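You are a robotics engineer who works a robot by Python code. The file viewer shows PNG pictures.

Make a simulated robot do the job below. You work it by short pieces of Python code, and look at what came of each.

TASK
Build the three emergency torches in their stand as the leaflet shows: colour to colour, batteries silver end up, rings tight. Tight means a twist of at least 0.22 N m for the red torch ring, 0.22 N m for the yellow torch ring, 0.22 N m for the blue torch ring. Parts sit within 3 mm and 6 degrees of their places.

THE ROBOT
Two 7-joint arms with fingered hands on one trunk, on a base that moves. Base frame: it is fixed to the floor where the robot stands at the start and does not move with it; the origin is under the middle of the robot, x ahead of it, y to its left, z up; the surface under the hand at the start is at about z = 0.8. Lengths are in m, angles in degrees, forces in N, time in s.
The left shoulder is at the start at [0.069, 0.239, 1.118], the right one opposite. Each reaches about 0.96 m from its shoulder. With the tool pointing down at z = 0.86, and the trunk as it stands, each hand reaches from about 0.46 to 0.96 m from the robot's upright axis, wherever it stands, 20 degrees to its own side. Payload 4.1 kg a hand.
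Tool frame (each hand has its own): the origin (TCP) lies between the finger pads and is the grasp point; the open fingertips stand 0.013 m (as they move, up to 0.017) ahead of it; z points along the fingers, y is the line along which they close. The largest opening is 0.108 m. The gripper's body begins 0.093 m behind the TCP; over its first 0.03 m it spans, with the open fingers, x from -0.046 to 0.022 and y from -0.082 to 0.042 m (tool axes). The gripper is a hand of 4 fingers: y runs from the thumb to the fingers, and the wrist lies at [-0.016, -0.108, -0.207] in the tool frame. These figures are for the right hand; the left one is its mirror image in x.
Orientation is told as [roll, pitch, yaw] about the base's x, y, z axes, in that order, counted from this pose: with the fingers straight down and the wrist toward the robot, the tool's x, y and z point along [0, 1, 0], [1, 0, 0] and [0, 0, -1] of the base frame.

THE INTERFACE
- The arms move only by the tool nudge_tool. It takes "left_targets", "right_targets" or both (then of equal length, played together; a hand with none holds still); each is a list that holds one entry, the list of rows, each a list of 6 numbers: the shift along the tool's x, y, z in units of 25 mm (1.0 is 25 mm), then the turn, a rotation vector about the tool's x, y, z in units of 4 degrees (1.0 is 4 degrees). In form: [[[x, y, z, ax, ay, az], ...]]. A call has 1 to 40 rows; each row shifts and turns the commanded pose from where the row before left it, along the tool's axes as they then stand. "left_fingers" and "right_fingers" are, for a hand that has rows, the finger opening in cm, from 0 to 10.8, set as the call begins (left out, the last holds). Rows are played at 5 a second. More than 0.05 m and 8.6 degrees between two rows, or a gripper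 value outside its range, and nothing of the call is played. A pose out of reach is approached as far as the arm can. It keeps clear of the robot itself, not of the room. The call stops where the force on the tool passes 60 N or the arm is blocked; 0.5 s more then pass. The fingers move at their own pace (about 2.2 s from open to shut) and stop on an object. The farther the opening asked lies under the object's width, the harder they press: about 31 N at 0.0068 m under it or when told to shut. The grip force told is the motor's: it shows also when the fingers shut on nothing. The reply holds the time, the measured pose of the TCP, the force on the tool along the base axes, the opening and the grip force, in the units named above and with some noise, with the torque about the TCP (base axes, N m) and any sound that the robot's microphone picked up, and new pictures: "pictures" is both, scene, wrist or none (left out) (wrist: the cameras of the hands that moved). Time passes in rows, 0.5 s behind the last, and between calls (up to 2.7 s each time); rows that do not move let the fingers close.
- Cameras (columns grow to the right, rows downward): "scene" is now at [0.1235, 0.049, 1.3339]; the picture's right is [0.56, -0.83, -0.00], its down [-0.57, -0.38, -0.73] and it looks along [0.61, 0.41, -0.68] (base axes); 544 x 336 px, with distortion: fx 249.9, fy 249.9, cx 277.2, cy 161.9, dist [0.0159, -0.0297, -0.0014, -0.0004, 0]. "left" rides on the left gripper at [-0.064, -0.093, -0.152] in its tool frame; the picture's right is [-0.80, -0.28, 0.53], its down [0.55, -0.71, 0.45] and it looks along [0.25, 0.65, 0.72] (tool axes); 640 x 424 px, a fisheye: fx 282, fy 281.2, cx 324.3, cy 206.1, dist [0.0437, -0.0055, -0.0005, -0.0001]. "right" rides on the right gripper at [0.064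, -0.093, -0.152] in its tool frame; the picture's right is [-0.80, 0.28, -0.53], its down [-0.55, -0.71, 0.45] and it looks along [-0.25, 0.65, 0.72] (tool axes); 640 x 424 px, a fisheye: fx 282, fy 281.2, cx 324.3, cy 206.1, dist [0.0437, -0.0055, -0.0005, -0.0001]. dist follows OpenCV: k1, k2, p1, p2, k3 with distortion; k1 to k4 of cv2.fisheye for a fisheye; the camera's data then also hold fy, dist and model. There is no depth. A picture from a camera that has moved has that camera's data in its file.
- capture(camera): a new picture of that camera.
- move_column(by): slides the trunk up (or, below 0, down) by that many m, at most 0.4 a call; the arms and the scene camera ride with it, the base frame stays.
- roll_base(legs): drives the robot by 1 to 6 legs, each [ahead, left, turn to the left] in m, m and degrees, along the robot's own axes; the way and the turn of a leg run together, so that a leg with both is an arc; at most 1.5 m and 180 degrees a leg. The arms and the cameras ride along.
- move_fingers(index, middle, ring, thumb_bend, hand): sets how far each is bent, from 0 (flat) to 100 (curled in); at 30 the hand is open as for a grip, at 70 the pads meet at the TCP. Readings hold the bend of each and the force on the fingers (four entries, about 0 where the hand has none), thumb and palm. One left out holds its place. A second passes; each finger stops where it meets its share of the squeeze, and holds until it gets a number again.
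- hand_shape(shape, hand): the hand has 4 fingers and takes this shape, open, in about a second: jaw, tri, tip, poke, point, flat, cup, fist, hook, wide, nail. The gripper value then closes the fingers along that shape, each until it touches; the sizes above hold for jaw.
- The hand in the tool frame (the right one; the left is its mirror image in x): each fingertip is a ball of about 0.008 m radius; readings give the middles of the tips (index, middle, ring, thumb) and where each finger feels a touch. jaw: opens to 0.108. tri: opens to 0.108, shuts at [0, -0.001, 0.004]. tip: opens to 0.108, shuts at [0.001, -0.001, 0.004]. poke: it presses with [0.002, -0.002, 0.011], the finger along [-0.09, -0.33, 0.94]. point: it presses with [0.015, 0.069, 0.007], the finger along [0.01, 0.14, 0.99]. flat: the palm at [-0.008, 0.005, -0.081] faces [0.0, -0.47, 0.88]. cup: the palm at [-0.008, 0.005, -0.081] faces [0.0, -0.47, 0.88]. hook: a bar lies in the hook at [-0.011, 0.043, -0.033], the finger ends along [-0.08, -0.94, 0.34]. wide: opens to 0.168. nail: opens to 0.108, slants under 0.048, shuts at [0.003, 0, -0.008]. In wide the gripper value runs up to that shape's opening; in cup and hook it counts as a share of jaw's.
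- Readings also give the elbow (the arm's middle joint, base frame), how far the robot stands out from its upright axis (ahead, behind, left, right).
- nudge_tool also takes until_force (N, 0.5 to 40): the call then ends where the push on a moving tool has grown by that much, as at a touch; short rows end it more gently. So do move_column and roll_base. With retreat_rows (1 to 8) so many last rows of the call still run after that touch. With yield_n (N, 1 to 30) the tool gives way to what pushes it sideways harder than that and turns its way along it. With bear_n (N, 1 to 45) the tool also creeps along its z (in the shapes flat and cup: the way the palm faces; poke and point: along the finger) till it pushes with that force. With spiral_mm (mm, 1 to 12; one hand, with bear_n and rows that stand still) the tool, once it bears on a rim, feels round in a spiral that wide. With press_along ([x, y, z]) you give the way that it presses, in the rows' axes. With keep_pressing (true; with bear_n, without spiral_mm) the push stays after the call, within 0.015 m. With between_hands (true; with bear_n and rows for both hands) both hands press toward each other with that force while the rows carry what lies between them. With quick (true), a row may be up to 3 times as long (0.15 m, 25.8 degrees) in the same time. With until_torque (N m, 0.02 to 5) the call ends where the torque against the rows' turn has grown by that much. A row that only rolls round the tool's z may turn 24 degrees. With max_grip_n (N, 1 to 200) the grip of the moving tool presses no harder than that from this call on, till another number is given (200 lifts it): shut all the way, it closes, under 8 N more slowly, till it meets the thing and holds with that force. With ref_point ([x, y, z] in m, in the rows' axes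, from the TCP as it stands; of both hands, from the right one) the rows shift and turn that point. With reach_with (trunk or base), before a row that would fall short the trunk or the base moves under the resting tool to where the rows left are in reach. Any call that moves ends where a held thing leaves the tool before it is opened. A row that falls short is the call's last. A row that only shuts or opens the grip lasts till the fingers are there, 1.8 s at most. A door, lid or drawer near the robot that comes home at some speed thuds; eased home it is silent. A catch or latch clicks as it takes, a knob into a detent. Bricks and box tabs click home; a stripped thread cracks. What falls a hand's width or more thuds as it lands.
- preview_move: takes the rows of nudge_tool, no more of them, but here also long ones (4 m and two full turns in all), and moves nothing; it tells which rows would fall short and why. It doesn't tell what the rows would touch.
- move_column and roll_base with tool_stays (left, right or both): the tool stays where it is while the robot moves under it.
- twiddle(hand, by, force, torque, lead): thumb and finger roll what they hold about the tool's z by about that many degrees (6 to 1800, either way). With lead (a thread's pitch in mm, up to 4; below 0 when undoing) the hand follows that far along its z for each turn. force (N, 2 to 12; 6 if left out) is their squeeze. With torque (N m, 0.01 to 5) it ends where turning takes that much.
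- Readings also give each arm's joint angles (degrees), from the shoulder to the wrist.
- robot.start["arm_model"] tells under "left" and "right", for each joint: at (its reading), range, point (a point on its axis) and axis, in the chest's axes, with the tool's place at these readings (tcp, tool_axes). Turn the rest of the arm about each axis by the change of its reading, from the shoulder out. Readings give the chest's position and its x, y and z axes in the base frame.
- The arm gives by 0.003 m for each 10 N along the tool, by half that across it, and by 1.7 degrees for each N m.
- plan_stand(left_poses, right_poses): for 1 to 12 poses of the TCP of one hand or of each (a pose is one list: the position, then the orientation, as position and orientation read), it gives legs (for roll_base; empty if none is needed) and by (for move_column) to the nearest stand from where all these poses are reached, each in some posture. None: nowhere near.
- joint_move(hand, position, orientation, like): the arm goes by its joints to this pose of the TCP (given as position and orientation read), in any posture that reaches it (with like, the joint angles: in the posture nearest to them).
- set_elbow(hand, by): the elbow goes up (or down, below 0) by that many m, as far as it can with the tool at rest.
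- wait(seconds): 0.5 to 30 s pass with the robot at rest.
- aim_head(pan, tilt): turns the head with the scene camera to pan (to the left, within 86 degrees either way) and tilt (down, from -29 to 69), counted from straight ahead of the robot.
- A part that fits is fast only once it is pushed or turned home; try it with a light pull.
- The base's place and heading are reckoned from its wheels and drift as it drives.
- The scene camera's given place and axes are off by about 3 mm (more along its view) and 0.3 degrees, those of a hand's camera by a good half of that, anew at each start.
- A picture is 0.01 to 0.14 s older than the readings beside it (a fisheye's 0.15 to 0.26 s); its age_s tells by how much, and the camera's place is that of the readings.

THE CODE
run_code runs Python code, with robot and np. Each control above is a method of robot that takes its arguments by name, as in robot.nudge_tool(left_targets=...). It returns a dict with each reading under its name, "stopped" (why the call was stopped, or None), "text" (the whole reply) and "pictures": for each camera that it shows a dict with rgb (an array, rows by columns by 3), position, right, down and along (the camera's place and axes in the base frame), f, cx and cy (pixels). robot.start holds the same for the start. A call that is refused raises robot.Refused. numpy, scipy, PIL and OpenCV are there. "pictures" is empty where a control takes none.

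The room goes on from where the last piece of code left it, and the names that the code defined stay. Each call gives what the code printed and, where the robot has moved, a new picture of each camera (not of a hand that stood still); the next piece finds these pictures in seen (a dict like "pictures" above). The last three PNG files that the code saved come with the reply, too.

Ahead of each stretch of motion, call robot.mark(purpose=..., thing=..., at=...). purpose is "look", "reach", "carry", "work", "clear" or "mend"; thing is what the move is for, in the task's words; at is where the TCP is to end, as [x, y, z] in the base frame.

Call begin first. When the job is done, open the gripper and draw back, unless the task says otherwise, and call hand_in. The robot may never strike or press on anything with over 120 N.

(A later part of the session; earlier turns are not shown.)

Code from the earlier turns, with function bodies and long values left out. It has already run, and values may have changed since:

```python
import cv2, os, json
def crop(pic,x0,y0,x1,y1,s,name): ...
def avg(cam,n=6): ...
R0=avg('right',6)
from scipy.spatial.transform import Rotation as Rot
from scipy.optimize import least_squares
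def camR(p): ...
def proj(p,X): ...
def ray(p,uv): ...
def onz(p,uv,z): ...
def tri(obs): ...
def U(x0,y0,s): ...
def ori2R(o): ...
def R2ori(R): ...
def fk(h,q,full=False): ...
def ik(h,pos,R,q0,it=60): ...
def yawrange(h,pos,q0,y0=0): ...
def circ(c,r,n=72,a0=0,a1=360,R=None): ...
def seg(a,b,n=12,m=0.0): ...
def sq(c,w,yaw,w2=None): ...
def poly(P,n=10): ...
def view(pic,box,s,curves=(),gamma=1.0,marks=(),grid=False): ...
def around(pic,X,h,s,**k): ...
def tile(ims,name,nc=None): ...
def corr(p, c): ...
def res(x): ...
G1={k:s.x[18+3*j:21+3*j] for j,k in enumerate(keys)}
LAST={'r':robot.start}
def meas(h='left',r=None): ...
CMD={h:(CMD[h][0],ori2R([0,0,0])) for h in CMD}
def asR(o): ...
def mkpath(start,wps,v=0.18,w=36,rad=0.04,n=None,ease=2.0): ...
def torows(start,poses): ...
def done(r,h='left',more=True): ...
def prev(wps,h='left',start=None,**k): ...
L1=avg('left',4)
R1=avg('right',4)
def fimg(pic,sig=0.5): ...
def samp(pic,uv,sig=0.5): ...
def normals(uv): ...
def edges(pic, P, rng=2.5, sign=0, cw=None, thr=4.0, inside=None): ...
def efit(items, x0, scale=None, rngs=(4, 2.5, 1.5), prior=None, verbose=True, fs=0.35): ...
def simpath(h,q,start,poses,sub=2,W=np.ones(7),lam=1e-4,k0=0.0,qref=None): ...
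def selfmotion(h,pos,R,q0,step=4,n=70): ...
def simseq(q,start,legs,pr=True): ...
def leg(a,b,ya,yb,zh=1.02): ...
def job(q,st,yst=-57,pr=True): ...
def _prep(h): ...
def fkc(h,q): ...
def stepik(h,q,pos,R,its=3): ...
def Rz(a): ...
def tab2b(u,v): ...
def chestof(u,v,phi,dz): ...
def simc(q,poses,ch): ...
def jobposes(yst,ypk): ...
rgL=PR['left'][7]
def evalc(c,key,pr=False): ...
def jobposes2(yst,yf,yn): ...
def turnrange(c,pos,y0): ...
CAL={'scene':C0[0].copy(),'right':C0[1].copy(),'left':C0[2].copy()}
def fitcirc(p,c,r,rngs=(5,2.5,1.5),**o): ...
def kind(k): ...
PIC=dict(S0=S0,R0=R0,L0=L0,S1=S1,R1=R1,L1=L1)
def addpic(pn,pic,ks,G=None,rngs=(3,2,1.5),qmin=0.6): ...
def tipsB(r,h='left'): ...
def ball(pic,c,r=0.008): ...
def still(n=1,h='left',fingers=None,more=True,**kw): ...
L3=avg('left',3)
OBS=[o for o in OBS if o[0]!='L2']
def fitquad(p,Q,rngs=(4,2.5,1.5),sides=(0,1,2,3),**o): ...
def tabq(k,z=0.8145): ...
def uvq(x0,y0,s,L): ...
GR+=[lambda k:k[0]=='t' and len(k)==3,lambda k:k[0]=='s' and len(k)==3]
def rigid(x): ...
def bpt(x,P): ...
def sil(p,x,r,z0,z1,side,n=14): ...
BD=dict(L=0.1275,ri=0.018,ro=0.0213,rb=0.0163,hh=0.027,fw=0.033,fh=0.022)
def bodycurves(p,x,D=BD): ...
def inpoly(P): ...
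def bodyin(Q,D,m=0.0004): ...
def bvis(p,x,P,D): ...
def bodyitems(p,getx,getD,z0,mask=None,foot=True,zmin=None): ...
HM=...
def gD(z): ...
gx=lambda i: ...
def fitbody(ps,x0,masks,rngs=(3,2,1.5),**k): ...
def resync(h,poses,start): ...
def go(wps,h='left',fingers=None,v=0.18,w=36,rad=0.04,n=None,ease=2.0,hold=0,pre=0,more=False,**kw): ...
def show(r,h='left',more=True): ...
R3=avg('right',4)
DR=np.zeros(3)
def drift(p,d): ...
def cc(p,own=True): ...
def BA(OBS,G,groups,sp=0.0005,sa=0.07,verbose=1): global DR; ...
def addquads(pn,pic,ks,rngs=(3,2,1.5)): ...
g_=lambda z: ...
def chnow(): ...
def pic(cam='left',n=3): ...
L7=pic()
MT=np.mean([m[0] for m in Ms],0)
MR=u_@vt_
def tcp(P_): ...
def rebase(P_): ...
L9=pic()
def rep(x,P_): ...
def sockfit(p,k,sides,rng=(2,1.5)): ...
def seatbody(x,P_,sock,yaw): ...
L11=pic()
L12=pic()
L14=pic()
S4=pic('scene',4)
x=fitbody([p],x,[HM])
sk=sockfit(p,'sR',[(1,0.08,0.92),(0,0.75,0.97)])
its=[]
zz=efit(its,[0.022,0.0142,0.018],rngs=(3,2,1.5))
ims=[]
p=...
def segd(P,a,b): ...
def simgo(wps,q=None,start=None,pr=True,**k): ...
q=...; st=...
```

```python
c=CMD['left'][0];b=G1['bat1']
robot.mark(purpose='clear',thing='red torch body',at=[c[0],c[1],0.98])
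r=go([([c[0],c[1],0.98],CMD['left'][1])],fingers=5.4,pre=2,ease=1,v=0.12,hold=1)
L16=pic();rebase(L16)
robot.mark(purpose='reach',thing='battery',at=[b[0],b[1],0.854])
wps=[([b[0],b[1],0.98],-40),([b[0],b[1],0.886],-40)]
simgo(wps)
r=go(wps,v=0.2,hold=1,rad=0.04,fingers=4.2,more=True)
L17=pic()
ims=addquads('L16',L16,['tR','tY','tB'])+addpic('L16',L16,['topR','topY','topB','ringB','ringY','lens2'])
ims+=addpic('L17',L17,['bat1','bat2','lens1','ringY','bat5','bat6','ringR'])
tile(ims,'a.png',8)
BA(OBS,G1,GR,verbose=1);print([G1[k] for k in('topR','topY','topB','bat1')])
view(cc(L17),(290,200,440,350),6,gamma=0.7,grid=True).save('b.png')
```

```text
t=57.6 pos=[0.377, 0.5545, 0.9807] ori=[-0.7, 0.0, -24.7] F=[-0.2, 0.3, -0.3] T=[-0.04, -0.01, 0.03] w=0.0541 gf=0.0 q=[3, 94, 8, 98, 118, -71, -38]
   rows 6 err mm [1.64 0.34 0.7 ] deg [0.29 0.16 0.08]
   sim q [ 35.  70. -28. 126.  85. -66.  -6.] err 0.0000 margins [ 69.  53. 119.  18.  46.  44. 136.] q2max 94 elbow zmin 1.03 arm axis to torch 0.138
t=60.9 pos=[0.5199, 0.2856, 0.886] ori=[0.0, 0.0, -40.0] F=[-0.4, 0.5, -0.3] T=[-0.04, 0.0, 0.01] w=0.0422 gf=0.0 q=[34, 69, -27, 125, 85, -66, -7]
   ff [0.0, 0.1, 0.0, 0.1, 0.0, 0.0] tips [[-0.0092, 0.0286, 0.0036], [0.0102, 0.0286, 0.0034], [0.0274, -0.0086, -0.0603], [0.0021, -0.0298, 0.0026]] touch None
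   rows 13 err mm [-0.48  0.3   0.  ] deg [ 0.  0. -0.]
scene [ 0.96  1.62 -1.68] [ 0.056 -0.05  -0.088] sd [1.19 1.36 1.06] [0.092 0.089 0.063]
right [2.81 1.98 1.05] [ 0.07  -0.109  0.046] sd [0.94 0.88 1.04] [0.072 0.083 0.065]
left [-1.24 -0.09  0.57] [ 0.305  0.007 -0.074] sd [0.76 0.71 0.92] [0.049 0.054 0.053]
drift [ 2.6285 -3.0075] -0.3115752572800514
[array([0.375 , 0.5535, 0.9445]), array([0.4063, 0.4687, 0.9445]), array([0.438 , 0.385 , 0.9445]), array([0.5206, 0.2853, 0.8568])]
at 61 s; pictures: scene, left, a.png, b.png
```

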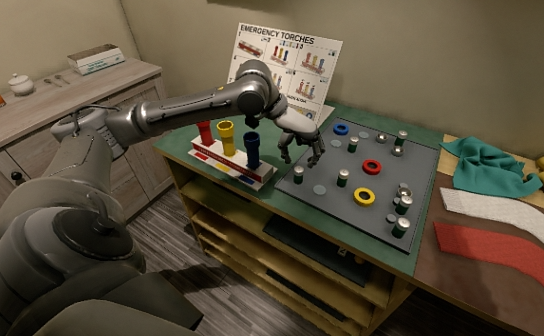

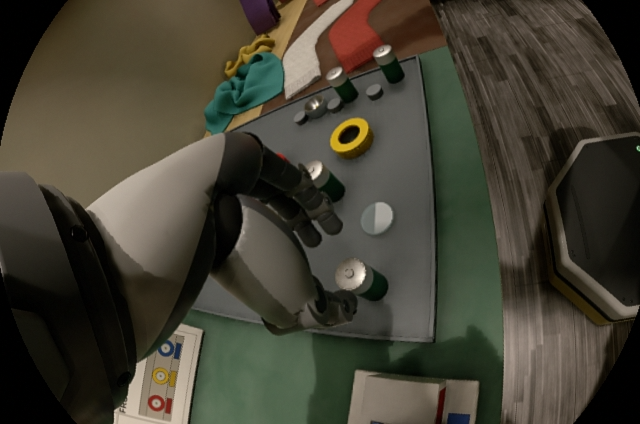

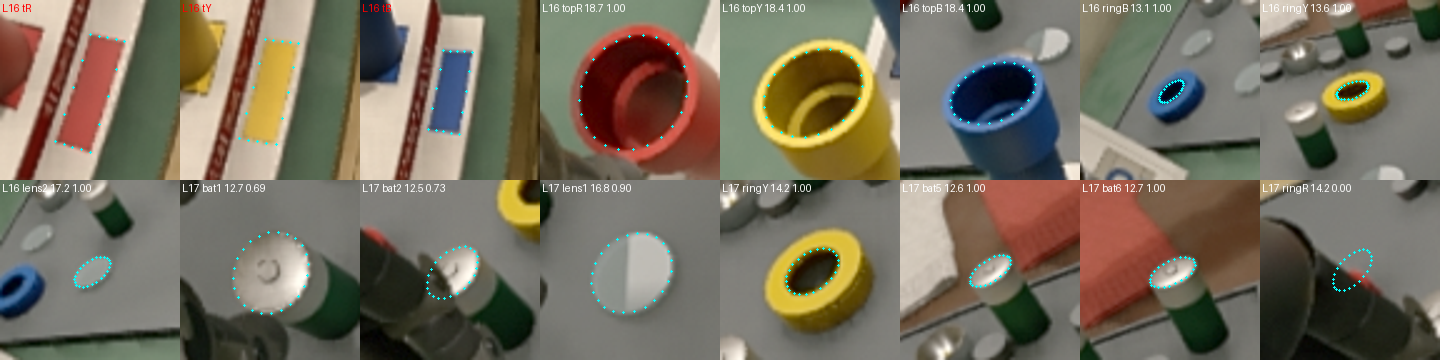

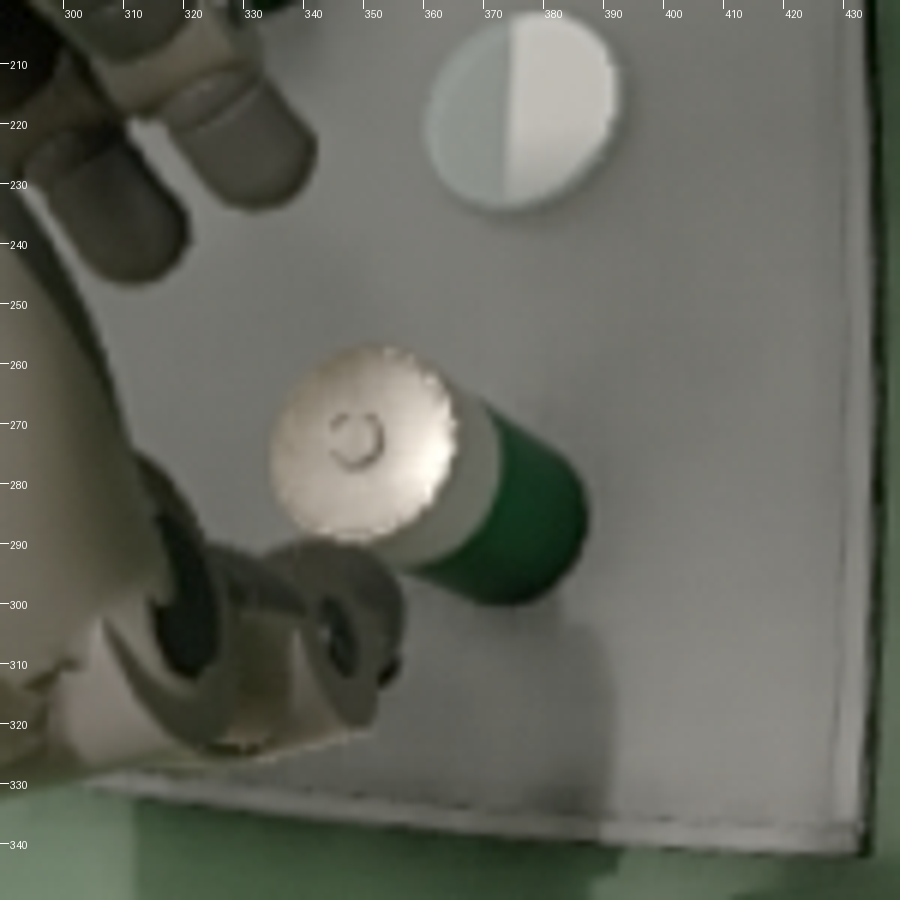

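```python
def resect(n):
    O=[o for o in OBS if o[0]==n];P_=PIC[n];X=np.array([G1[o[1]] for o in O]);uv=np.array([o[2] for o in O])
    def f(d):
        q=corr(P_,CAL[P_['cam']]+d);q=drift(q,DR) if P_.get('old') else q
        return np.r_[(proj(q,X)-uv).ravel()/0.3,d[:3]/0.01,d[3:]/0.02]
    s=least_squares(f,np.zeros(6),x_scale=1e-3,loss='soft_l1');return (camR(P_).T@s.x[:3]*1e3).round(1),np.degrees(s.x[3:]).round(2),np.sqrt(np.mean(s.fun[:-6]**2)).round(2)
for n in PIC:
    if n[0]=='L' and any(o[0]==n for o in OBS): print(n,(camR(PIC[n]).T@PIC[n]['own'][:3]*1e3).round(2),np.degrees(PIC[n]['own'][3:]).round(2),resect(n),[round(o[3]*1e3,1) for o in OBS if o[0]==n and 'top' in o[1]])
tile([view(L14,(350,70,490,250),5),view(L16,(350,70,490,250),5)],'a.png')
print(tcp(L16)[0],L16['age_s'],tcp(L14)[0])
```

```text
L0 [ 0.01 -0.15  0.13] [ 0.03 -0.01  0.02] (array([ 0.1, -0.5,  0.4]), array([ 0.06,  0.02, -0.01]), np.float64(0.57)) [np.float64(17.7), np.float64(17.7), np.float64(17.6)]
L1 [-0.39  0.48  0.23] [0.04 0.01 0.02] (array([-0.5,  0.8,  0.1]), array([ 0.01, -0.01,  0.06]), np.float64(0.36)) [np.float64(18.0), np.float64(17.7)]
L3 [ 0.44 -0.19  0.74] [-0.08  0.05  0.07] (array([ 0.3, -0.7,  1.2]), array([-0.  ,  0.12,  0.05]), np.float64(0.39)) [np.float64(17.8)]
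L4 [-0.16  0.55  0.08] [-0.   -0.08 -0.05] (array([ 0.7,  1.2, -0.1]), array([-0.14, -0.16,  0.04]), np.float64(0.35)) []
L5 [ 0.21 -0.09 -0.41] [ 0.01 -0.   -0.02] (array([ 0.6,  0. , -0.7]), array([-0.02, -0.05,  0.02]), np.float64(0.29)) []
L6 [-0.32 -0.45  0.49] [-0.08 -0.03 -0.02] (array([-1.3, -0.8,  0.7]), array([-0.05,  0.05, -0.13]), np.float64(0.5)) []
L7 [-0.31 -0.66  0.01] [-0.02 -0.03  0.03] (array([-0.5, -0.8,  0.3]), array([0.  , 0.01, 0.06]), np.float64(0.01)) [np.float64(18.0), np.float64(18.1)]
L9 [-0.14 -0.57  0.27] [-0.1   0.    0.03] (array([-0.2, -0. , -0.2]), array([-0.2 ,  0.01,  0.08]), np.float64(0.61)) [np.float64(17.1)]
L12 [ 0.66  0.62 -0.41] [ 0.    0.07 -0.04] (array([ 1.2,  0.4, -0.8]), array([ 0.09,  0.04, -0.05]), np.float64(0.13)) [np.float64(18.1)]
L14 [0.42 0.43 0.81] [0.06 0.08 0.03] (array([0.5, 0.3, 1.3]), array([0.11, 0.06, 0.04]), np.float64(0.49)) [np.float64(18.0), np.float64(18.0)]
L11 [0.31 0.66 0.8 ] [ 0.04  0.03 -0.03] (array([0.3, 0.6, 1.1]), array([ 0.07,  0.02, -0.03]), np.float64(0.72)) [np.float64(18.0), np.float64(18.0), np.float64(17.5)]
L16 [-0.17 -0.28 -2.87] [ 0.16 -0.08 -0.06] (array([-0. , -0.3, -4. ]), array([ 0.11, -0.06, -0.05]), np.float64(0.6)) [np.float64(18.7), np.float64(18.4), np.float64(18.4)]
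L17 [-0.27 -0.12  0.14] [-0.03 -0.01  0.01] (array([-0.6,  0.1, -0.2]), array([-0.11,  0.05,  0.02]), np.float64(0.16)) []
[0.3759 0.5551 0.9813] 0.212 [0.3732 0.5514 0.9783]
at 61 s; pictures: a.png
```

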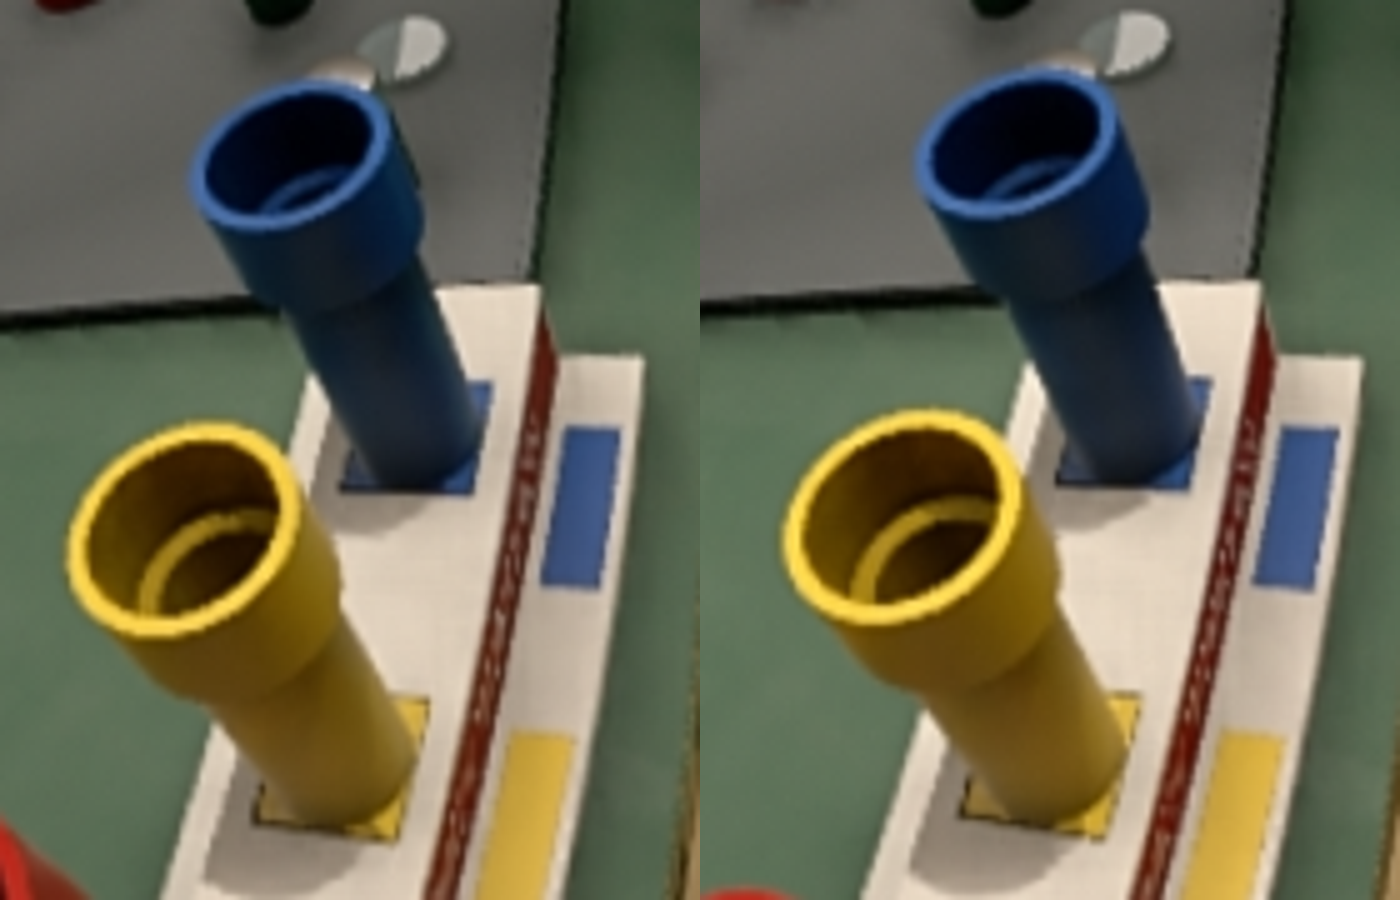

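```python
import inspect
_src_pr="loose"
def BA(OBS,G,groups,sp=0.0006,sa=0.07,verbose=1):
    global DR
    ks=sorted({o[1] for o in OBS}); pn=sorted({o[0] for o in OBS}); cn=['scene','right','left']
    byp={n:[o for o in OBS if o[0]==n] for n in pn}
    idx={n:np.array([ks.index(o[1]) for o in byp[n]]) for n in pn}; uv={n:np.array([o[2] for o in byp[n]]) for n in pn}
    sg={n:np.array([0.45 if o[1][:3]=='bat' else 0.25 for o in byp[n]])[:,None] for n in pn}
    o1=21;o2=21+6*len(pn); gi=[np.array([i for i,k in enumerate(ks) if g(k)]) for g in groups]
    def rp(x,i):
        n=pn[i];p=PIC[n]; j=cn.index(p['cam']); q=corr(p,x[6*j:6*j+6]+x[o1+6*i:o1+6*i+6])
        if p.get('old'): q=drift(q,x[18:21])
        return ((proj(q,x[o2:].reshape(-1,3)[idx[n]])-uv[n])/sg[n]).ravel()
    N=o2+3*len(ks); Lp=[]
    pr=np.r_[np.concatenate([[a]*3+[np.radians(b)]*3 for a,b in [(0.003,0.3),(0.0018,0.18),(0.0018,0.18)]]),0.02,0.02,0.03,np.concatenate([[PIC[n].get('sp',sp)]*3+[np.radians(sa)]*3 for n in pn])]
    A=np.zeros((o2,N));A[np.arange(o2),np.arange(o2)]=1/pr;Lp.append(A)
    for g in gi:
        if len(g)>1:
            B=np.zeros((len(g),N));B[:,o2+3*g+2]=(np.eye(len(g))-1/len(g))/0.0001;Lp.append(B)
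    Lp=np.vstack(Lp);H0=Lp.T@Lp
    x=np.r_[np.concatenate([CAL[c] for c in cn]),DR,np.concatenate([PIC[n].get('own',np.zeros(6)) for n in pn]),np.concatenate([G[k] for k in ks])]
    for it in range(6):
        H=H0.copy();g=H@x;rms=[]
        for i,n in enumerate(pn):
            r=rp(x,i);J=np.zeros((len(r),N));j=cn.index(PIC[n]['cam'])
            for a in range(6):
                y=x.copy();y[6*j+a]+=1e-6;J[:,6*j+a]=J[:,o1+6*i+a]=(rp(y,i)-r)/1e-6
            if PIC[n].get('old'):
                for a in range(3): y=x.copy();y[18+a]+=1e-6;J[:,18+a]=(rp(y,i)-r)/1e-6
            for a in range(3):
                y=x.copy();y[o2+a::3]+=1e-6;d=(rp(y,i)-r)/1e-6;J[np.arange(len(r)),o2+3*np.repeat(idx[n],2)+a]=d
            w=1/np.sqrt(1+r**2) if it<3 else 1/(1+(r/2)**2);H+=J.T@(J*w[:,None]);g+=J.T@(w*r);rms.append(np.sqrt(np.mean(r**2)))
        x=x-np.linalg.solve(H,g)
    sd=np.sqrt(np.diag(np.linalg.inv(H)));DR=x[18:21]
    for j,c in enumerate(cn):
        CAL[c]=x[6*j:6*j+6]
        if verbose and (c=='left' or verbose>1): print(c,(x[6*j:6*j+3]*1e3).round(2),np.degrees(x[6*j+3:6*j+6]).round(3),'sd',(sd[6*j:6*j+3]*1e3).round(2),np.degrees(sd[6*j+3:6*j+6]).round(3))
    for i,n in enumerate(pn):
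        d=x[o1+6*i:o1+6*i+6]; PIC[n]['own']=d
        if verbose>1 or (verbose and (rms[i]>1.2 or np.linalg.norm(d[:3])>0.0015)): print('  ',n,'rms %.2f'%rms[i],(camR(PIC[n]).T@d[:3]*1e3).round(2),np.degrees(d[3:]).round(3))
    for j,k in enumerate(ks): G[k]=x[o2+3*j:o2+3*j+3]
    for k in ('sR','sY','sB'): G[k]=np.mean([G['%s%d'%(k,i)] for i in range(4)],0)
L16['sp']=0.005
OBS=[o for o in OBS if not(o[0]=='L17' and o[1]=='bat2')]
BA(OBS,G1,GR);print([G1[k] for k in('topR','topY','topB','bat1','lens1','ringY')])
BT=dict(r=0.0126,h=0.045,b=0.012)
def cylitems(p,getx,getD,z0,mask=None,top=True,band=True,bottom=True,zmin=None):
    x=getx(z0);its=[];R=rigid(x);c=(p['position']-x[:3])@R;a=np.degrees(np.arctan2(c[1],c[0]));half=np.degrees(np.arccos(min(1,getD(z0)['r']/np.hypot(c[0],c[1]))))-8
    def add(fn,**o):
        P=fn(z0);v=np.ones(len(P),bool)
        if mask is not None: v&=mask(proj(p,P))
        if zmin is not None: v&=P[:,2]>zmin
        if v.sum()>=3: its.append((p,fn,dict(mask=lambda uv,v=v:v,**o)))
    if top: add(lambda z:bpt(getx(z),circ([0,0,0],getD(z)['r'],48)),wt=0.7)
    if band: add(lambda z:bpt(getx(z),circ([0,0,-getD(z)['b']],getD(z)['r'],20,a-half,a+half)),sign=-1,inside=lambda z:getx(z)[:3])
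    if bottom: add(lambda z:bpt(getx(z),circ([0,0,-getD(z)['h']],getD(z)['r'],20,a-half,a+half)))
    for s_ in (-1,1): add(lambda z,s_=s_:sil(p,getx(z),getD(z)['r'],-getD(z)['b']-0.002,-getD(z)['h']+0.001,s_,14))
    return its
def cylcurves(p,x,D): return [bpt(x,circ([0,0,-d],D['r'],36)) for d in (0,D['b'],D['h'])]+[np.vstack([sil(p,x,D['r'],0,-D['h'],s_,10) for s_ in(-1,1)])]
HMb=inpoly([(0,0),(240,100),(320,170),(346,226),(335,238),(318,250),(316,280),(328,290),(345,287),(360,293),(360,325),(270,345),(0,424)])
L_=[(L17,'bat1',HMb),(L3,'bat2',None),(L1,'bat2',None),(L3,'bat6',None),(R0,'bat3',None),(R3,'bat2',None),(R1,'bat2',None),(L9,'bat1',None),(L12,'bat5',None)]
z0=np.r_[0.0126,0.045,0.012,np.concatenate([G1[k][:2] for _,k,_ in L_])];its=[]
for i,(P_,k,m) in enumerate(L_): its+=cylitems(cc(P_),lambda z,i=i,k=k:np.r_[z[3+2*i:5+2*i],G1[k][2],0,0,0],lambda z:dict(r=z[0],h=z[1],b=z[2]),z0,m)
z=efit(its,z0,rngs=(3,2,1.5));print(z[:5]);BT=dict(r=z[0],h=z[1],b=z[2])
tile([around(cc(P_),G1[k]-[0,0,0.02],34,5,curves=cylcurves(cc(P_),np.r_[z[3+2*i:5+2*i],G1[k][2],0,0,0],BT),gamma=0.7) for i,(P_,k,m) in enumerate(L_)],'a.png',5)
```

```text
left [-1.42  0.23  0.55] [ 0.245  0.002 -0.016] sd [0.79 0.74 0.94] [0.053 0.056 0.057]
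   L16 rms 0.57 [-0.33 -0.33 -5.55] [ 0.033 -0.017 -0.013]
[array([0.3744, 0.5532, 0.9438]), array([0.4063, 0.4689, 0.9438]), array([0.4382, 0.3851, 0.9438]), array([0.5206, 0.2853, 0.8568]), array([0.5461, 0.2236, 0.814 ]), array([0.6192, 0.1347, 0.8252])]
   fit n=983 med=0.12 in=0.93
[0.0126 0.047  0.0144 0.5205 0.2851]
at 61 s; pictures: a.png
```

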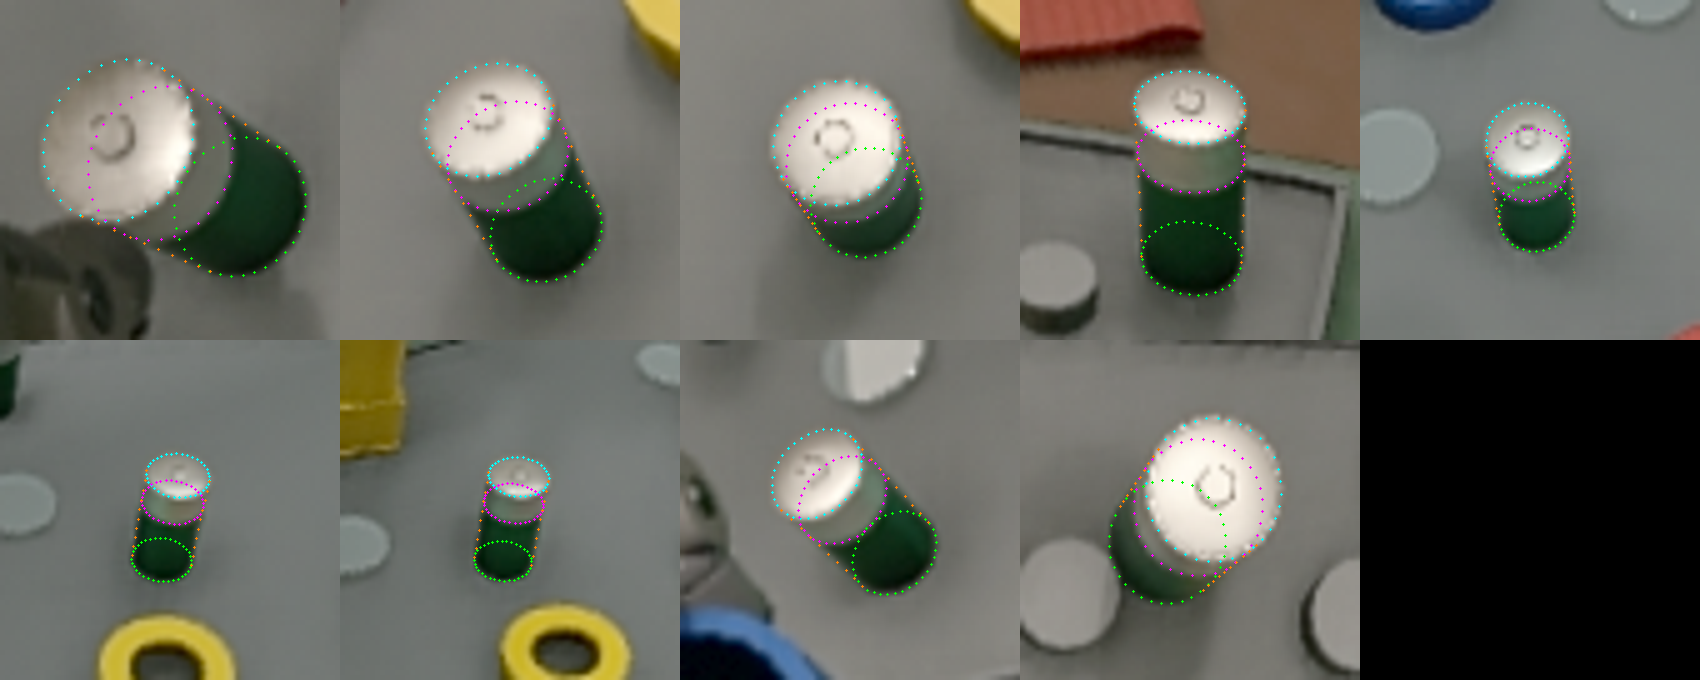

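```python
def tcp(P_):
    q=corr(P_,P_.get('own',np.zeros(6))); R=camR(q).T@MR; return q['position']-R@MT,R
def fitcyl(p,x0,D,mask,tilt=True,rngs=(3,2,1.5),**k):
    gx_=(lambda z:np.r_[z[0],z[1],x0[2],z[2],z[3],0]) if tilt else (lambda z:np.r_[z[0],z[1],x0[2],0,0,0])
    z=np.r_[x0[:2],x0[3:5]] if tilt else np.array(x0[:2])
    for rep_ in range(2):
        z=efit(cylitems(p,gx_,lambda z:D,z,mask,**k),z,rngs=rngs if rep_==0 else (1.5,),scale=[1e-3,1e-3,1e-2,1e-2][:len(z)],verbose=rep_==1)
    return gx_(z)
GCb=np.array([-0.001,0.0007,0])
xb=fitcyl(cc(L17),np.r_[G1['bat1'],0,0,0],BT,HMb,tilt=False);print(xb[:3])
rebase(L17);t_=xb[:3]-asR(-40)@GCb;zg=G1['bat1'][2]-0.0065+0.0035
r=go([([t_[0],t_[1],0.872],-40),([t_[0],t_[1],zg],-40)],v=0.08,rad=0.006)
r=still(2,fingers=0,max_grip_n=9)
L18=pic();pp,RR=tcp(L18);print(pp)
p=cc(L18);T=np.array(r['left_fingertips'])@RR.T+pp
view(p,(290,200,410,320),8,curves=cylcurves(p,xb,BT)+[ball(p,T[0]),ball(p,T[1]),ball(p,T[3])],gamma=0.7,grid=True).save('a.png')
```

```text
fit n=95 med=0.16 in=0.95
[0.5205 0.2851 0.8568]
t=62.2 pos=[0.5219, 0.2862, 0.8528] ori=[0.0, 0.0, -40.0] F=[0.2, 0.2, -0.2] T=[-0.01, -0.01, 0.01] w=0.0422 gf=0.0 q=[32, 67, -29, 124, 82, -64, -8]
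   rows 5 err mm [ 1.3  -0.09 -0.98] deg [ 0.  0. -0.]
t=63.9 pos=[0.5217, 0.2864, 0.8533] ori=[0.0, 0.0, -40.0] F=[-0.2, -0.6, 1.6] T=[0.02, 0.01, 0.02] w=0.0183 gf=6.8 q=[32, 68, -29, 124, 82, -64, -8]
   ff [3.5, 2.4, 0.1, 0.0, 6.1, 0.0] tips [[-0.0086, 0.017, 0.0032], [0.0094, 0.015, 0.0043], [0.0269, -0.0073, -0.0639], [0.0012, -0.0195, 0.0033]] touch [[-0.0066, 0.0121, 0.0047], [0.0059, 0.011, 0.004], None, [0.0005, -0.0124, 0.0026]]
   extra {'left_mean force': [-0.05, -0.11, 0.14]}
[0.5213 0.287  0.8538]
at 64 s; pictures: scene, left, a.png
```

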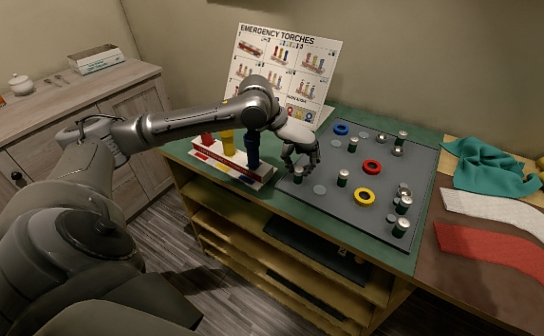

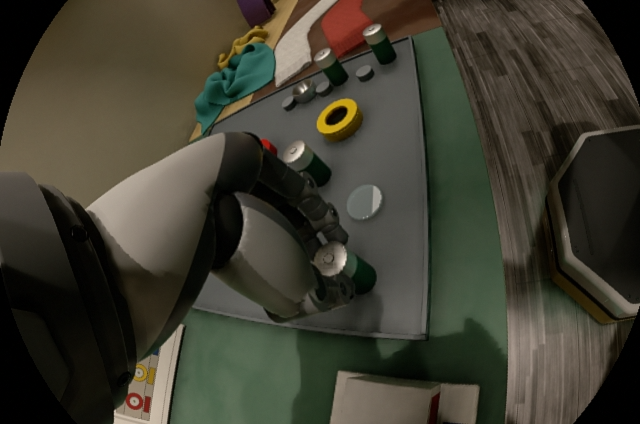

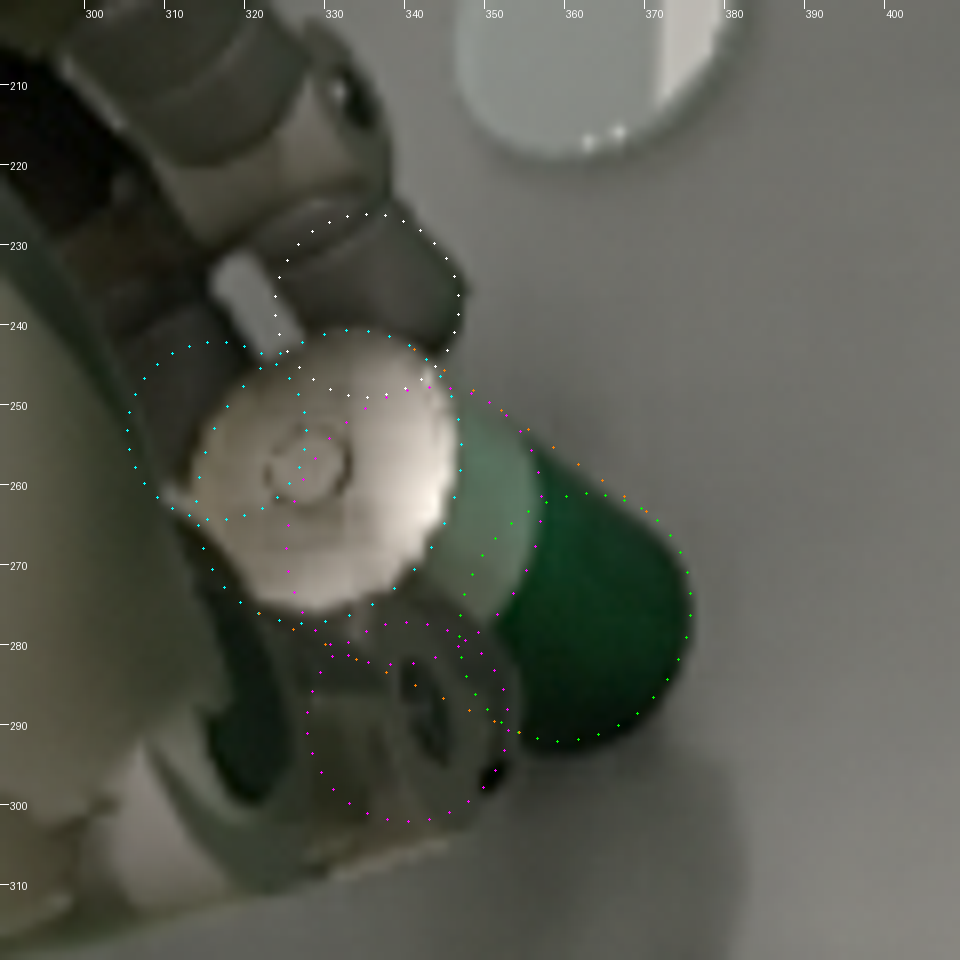

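```python
HMc=inpoly([(0,0),(240,100),(320,170),(349,232),(345,243),(334,238),(318,244),(311,259),(321,274),(331,277),(343,272),(353,279),(357,296),(350,310),(270,335),(0,424)])
def rimfit(p,c0,mask,occ=None,rngs=(4,2,1.5),freez=False):
    f=lambda z,r:circ([z[0],z[1],z[2] if freez else c0[2]],r,90)
    z=np.array(c0 if freez else c0[:2],float)
    for rep_ in range(2):
        its=[]
        for r_,sg,wt in ((BD['ri'],1,1),(BD['ro'],0,0.6)):
            P=f(z,r_);uv=proj(p,P);v=mask(uv)
            if occ is not None: v&=occ(uv)
            its.append((p,(lambda z,r_=r_:f(z,r_)),dict(sign=sg,wt=wt,inside=lambda z:[z[0],z[1],c0[2]],mask=lambda uv,v=v:v,thr=2)))
        z=efit(its,z,rngs=rngs if rep_==0 else (1.5,),verbose=rep_==1)
    return np.r_[z[:2],z[2] if freez else c0[2]]
def hull(p,curves,m=2):
    uv=np.vstack([proj(p,c) for c in curves]).astype(np.float32);h=cv2.convexHull(uv)
    return lambda uv:np.array([cv2.pointPolygonTest(h,(float(u),float(v)),True)<-m for u,v in uv])
def hoverfit(P_,k,zt,D,mask,name='a.png',**kw):
    p=cc(P_);pp,RR=tcp(P_)
    x=fitcyl(p,np.r_[pp+RR@np.array([-0.001,0.0005,-zt]),0,0,0],D,mask,**kw)
    c=rimfit(p,G1[k],mask,hull(p,cylcurves(p,x,D)));bot=bpt(x,[0,0,-D['h']])
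    print('   tcp',pp,'top in tool',RR.T@(x[:3]-pp),'tilt',np.degrees(x[3:5]).round(2),'bottom',bot,'rim',c,'map',G1[k],'shift mm',((c-bot)[:2]*1e3).round(2))
    view(p,(295,215,425,335),7,curves=cylcurves(p,x,D)+[circ(c,BD['ri']),circ(c,BD['ro'])],gamma=0.7).save(name)
    return x,c
zt=G1['bat1'][2]-pp[2];s=G1['topB']
robot.mark(purpose='carry',thing='battery into the blue torch',at=[s[0],s[1],0.958])
rebase(L18);c=CMD['left'][0];t_=s-asR(-45)@GCb
wps=[([c[0],c[1],1.015],-42),([t_[0],t_[1],1.015],-45),([t_[0],t_[1],0.996],-45)]
simgo(wps)
r=go(wps,rad=0.04,v=0.18,hold=1,more=True)
L19=pic()
x,rim=hoverfit(L19,'topB',zt,BT,HMc)
```

```text
sim q [ 26.  87.  -7. 117. 116. -74. -28.] err 0.0000 margins [ 92.  59. 118.  19.  48.  39. 144.] q2max 88 elbow zmin 1.01 arm axis to torch 0.116
t=66.8 pos=[0.439, 0.386, 0.9946] ori=[0.1, 0.0, -45.2] F=[-1.1, -0.1, -0.5] T=[-0.02, 0.01, 0.05] w=0.0167 gf=9.1 q=[26, 87, -6, 118, 115, -74, -28]
   ff [4.8, 3.5, 0.0, 0.0, 7.9, 0.1] tips [[-0.01, 0.0156, 0.0038], [0.0094, 0.0149, 0.0055], [0.0272, -0.0054, -0.0708], [0.0012, -0.0195, 0.0033]] touch [[-0.0065, 0.0109, 0.0037], [0.0055, 0.011, 0.0052], None, [0.0004, -0.0133, 0.0019]]
   rows 12 err mm [ 0.62 -0.29 -1.4 ] deg [ 0.07 -0.07 -0.2 ]
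   fit n=73 med=0.25 in=0.85
   fit n=103 med=0.13 in=0.96
   tcp [0.4374 0.3859 0.9941] top in tool [-0.0021  0.0004 -0.003 ] tilt [1.56 0.73] bottom [0.4356 0.3854 0.9501] rim [0.4363 0.3842 0.9438] map [0.4382 0.3851 0.9438] shift mm [ 0.71 -1.27]
at 67 s; pictures: scene, left, a.png
```

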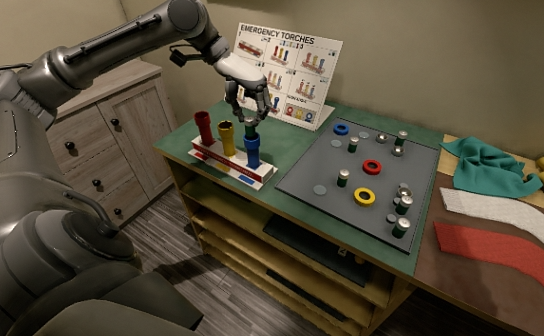

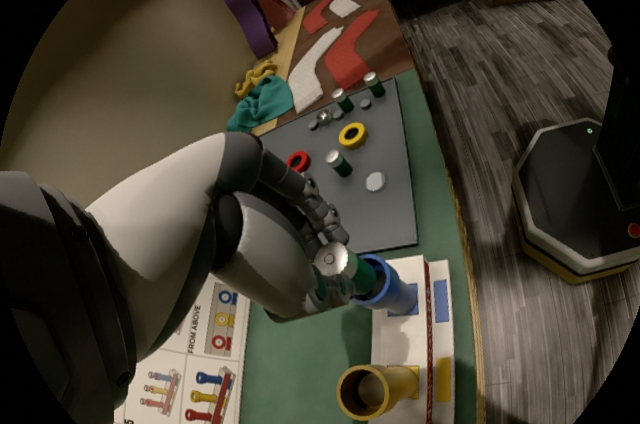

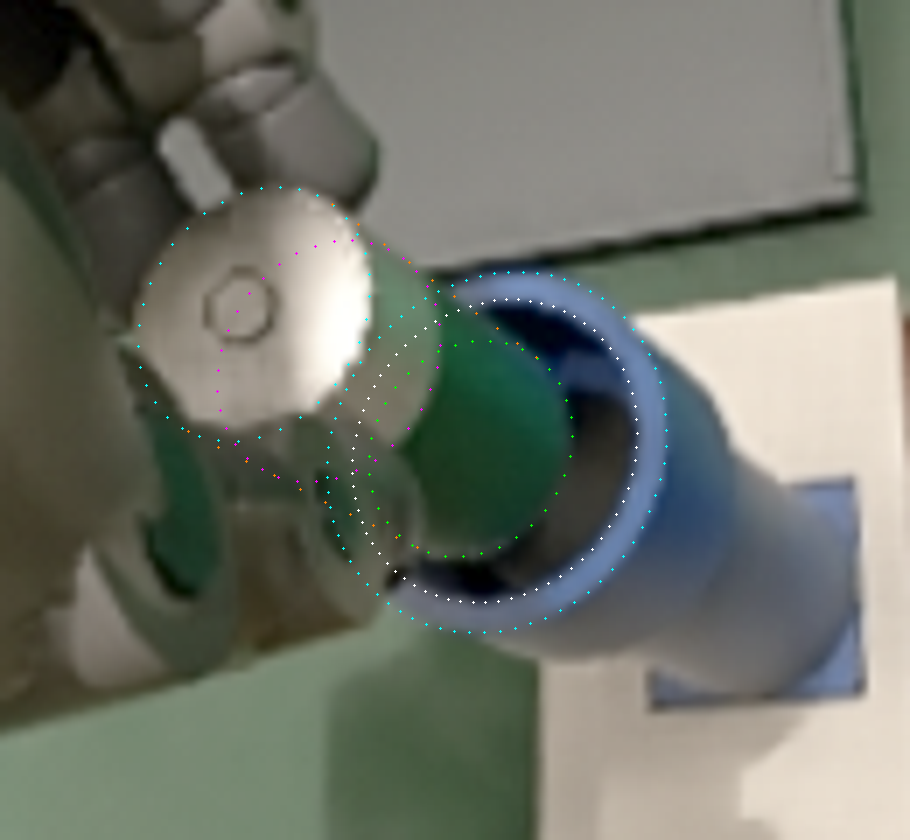

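```python
L19['sp']=0.002
ims=addquads('L19',L19,['tB','tY'])+addpic('L19',L19,['topY','lens1','ringY','bat2','bat6','bat5'],rngs=(4,2,1.5))
OBS.append(('L19','topB',proj(cc(L19,False),rim)[0],0,1))
tile(ims,'b.png',8)
BA(OBS,G1,GR);print(camR(L19).T@L19['own'][:3]*1e3,np.degrees(L19['own'][3:]))
x,rim=hoverfit(L19,'topB',zt,BT,HMc)
```

```text
left [-1.41  0.28  0.52] [ 0.24   0.01  -0.008] sd [0.79 0.74 0.94] [0.052 0.056 0.056]
   L16 rms 0.62 [-0.34 -0.34 -5.59] [ 0.035 -0.019 -0.015]
   L19 rms 1.35 [1.09 1.06 1.38] [-0.027  0.024  0.027]
[1.0924 1.0641 1.3799] [-0.0266  0.0239  0.0265]
   fit n=73 med=0.25 in=0.85
   fit n=104 med=0.08 in=0.97
   tcp [0.4386 0.3869 0.9956] top in tool [-0.002   0.0003 -0.003 ] tilt [1.52 0.7 ] bottom [0.4368 0.3864 0.9516] rim [0.4382 0.3849 0.9437] map [0.4382 0.385  0.9437] shift mm [ 1.37 -1.49]
at 67 s; pictures: b.png, a.png
```

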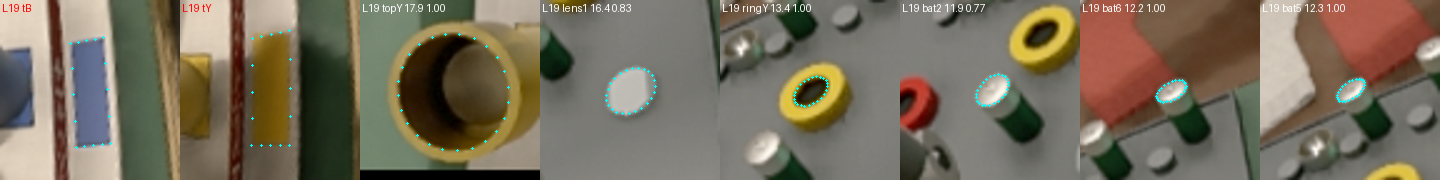

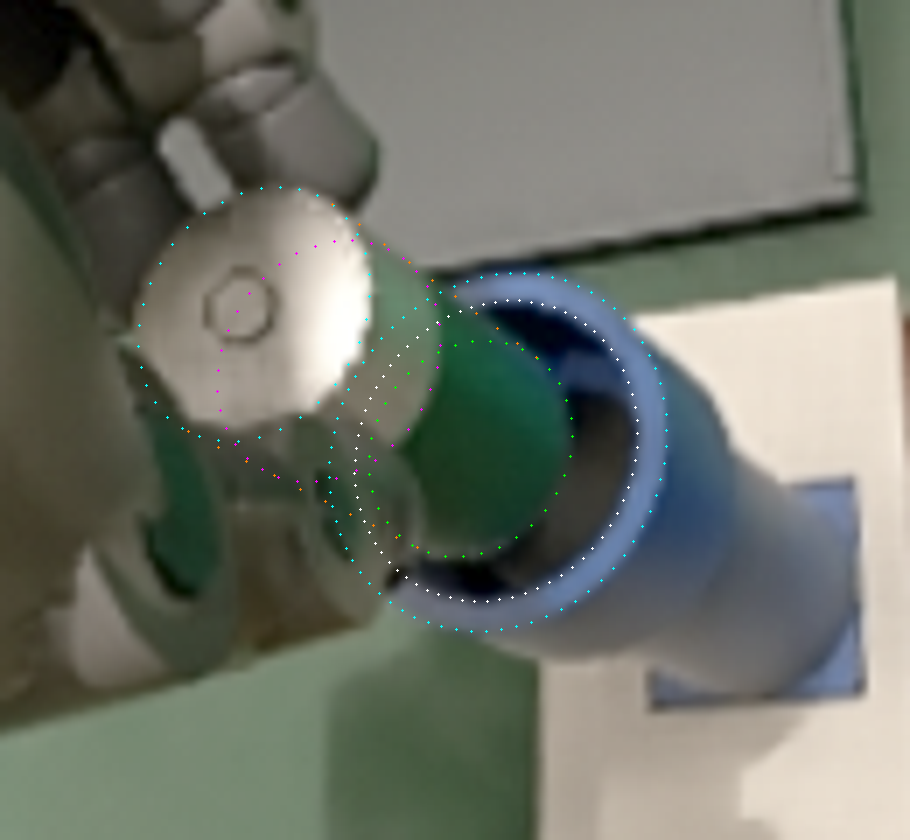

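```python
def lower(x,P_,rim,D,depth,first=0.003,uf=2.5,v=0.03,tiltfix=1.0):
    pp,RR=tcp(P_);Dm=Rot.from_rotvec(-tiltfix*np.r_[x[3:5],0]).as_matrix();bot=bpt(x,[0,0,-D['h']])
    des=lambda dz:(rim+[0,0,dz]+Dm@(pp-bot),Dm@RR)
    rebase(P_)
    r=go([des(first),des(-depth)],rad=0.002,v=v,w=8,ease=1,until_force=uf,hold=0)
    print('   depth reached mm %.1f'%((des(0)[0][2]-meas()[0][2])*1e3));return r
r=lower(x,L19,rim,BT,0.029)
```

```text
t=68.9 pos=[0.4393, 0.3864, 0.9574] ori=[-0.5, -1.8, -45.3] F=[0.2, -0.1, -0.1] T=[0.02, 0.04, 0.03] w=0.0167 gf=8.6 q=[21, 85, -7, 118, 113, -70, -31]
   rows 8 err mm [-0.11 -0.16 -1.28] deg [-0.18 -0.17 -0.04]
   depth reached mm 30.3
at 69 s; pictures: scene, left
```

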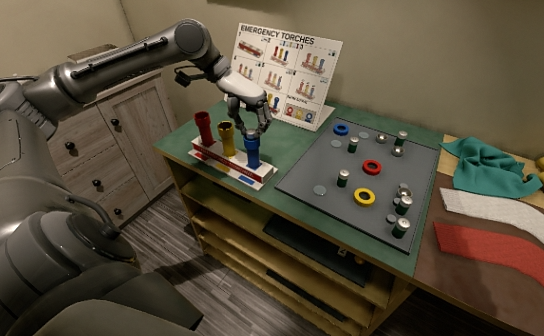

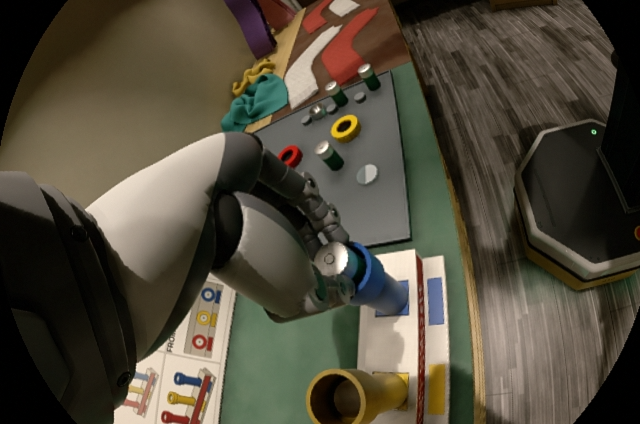

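```python
c=CMD['left'][0]
robot.mark(purpose='clear',thing='battery in the blue torch',at=[c[0],c[1],0.985])
r=go([([c[0],c[1],0.985],CMD['left'][1])],fingers=4.2,pre=2,ease=1,v=0.12)
print([l for l in r['text'].split('\n') if 'sound' in l or 'heard' in l or 'thud' in l])
L20=pic();around(cc(L20),G1['topB'],45,8,gamma=0.6).save('a.png')
```

```text
t=72.1 pos=[0.4402, 0.3845, 0.984] ori=[-0.5, -1.8, -45.3] F=[0.0, -0.3, 0.2] T=[0.03, 0.01, 0.01] w=0.0404 gf=0.1 q=[24, 86, -6, 118, 115, -72, -30]
   rows 5 err mm [ 0.79 -2.06 -1.  ] deg [-0.18 -0.17 -0.04]
[]
at 72 s; pictures: scene, left, a.png
```

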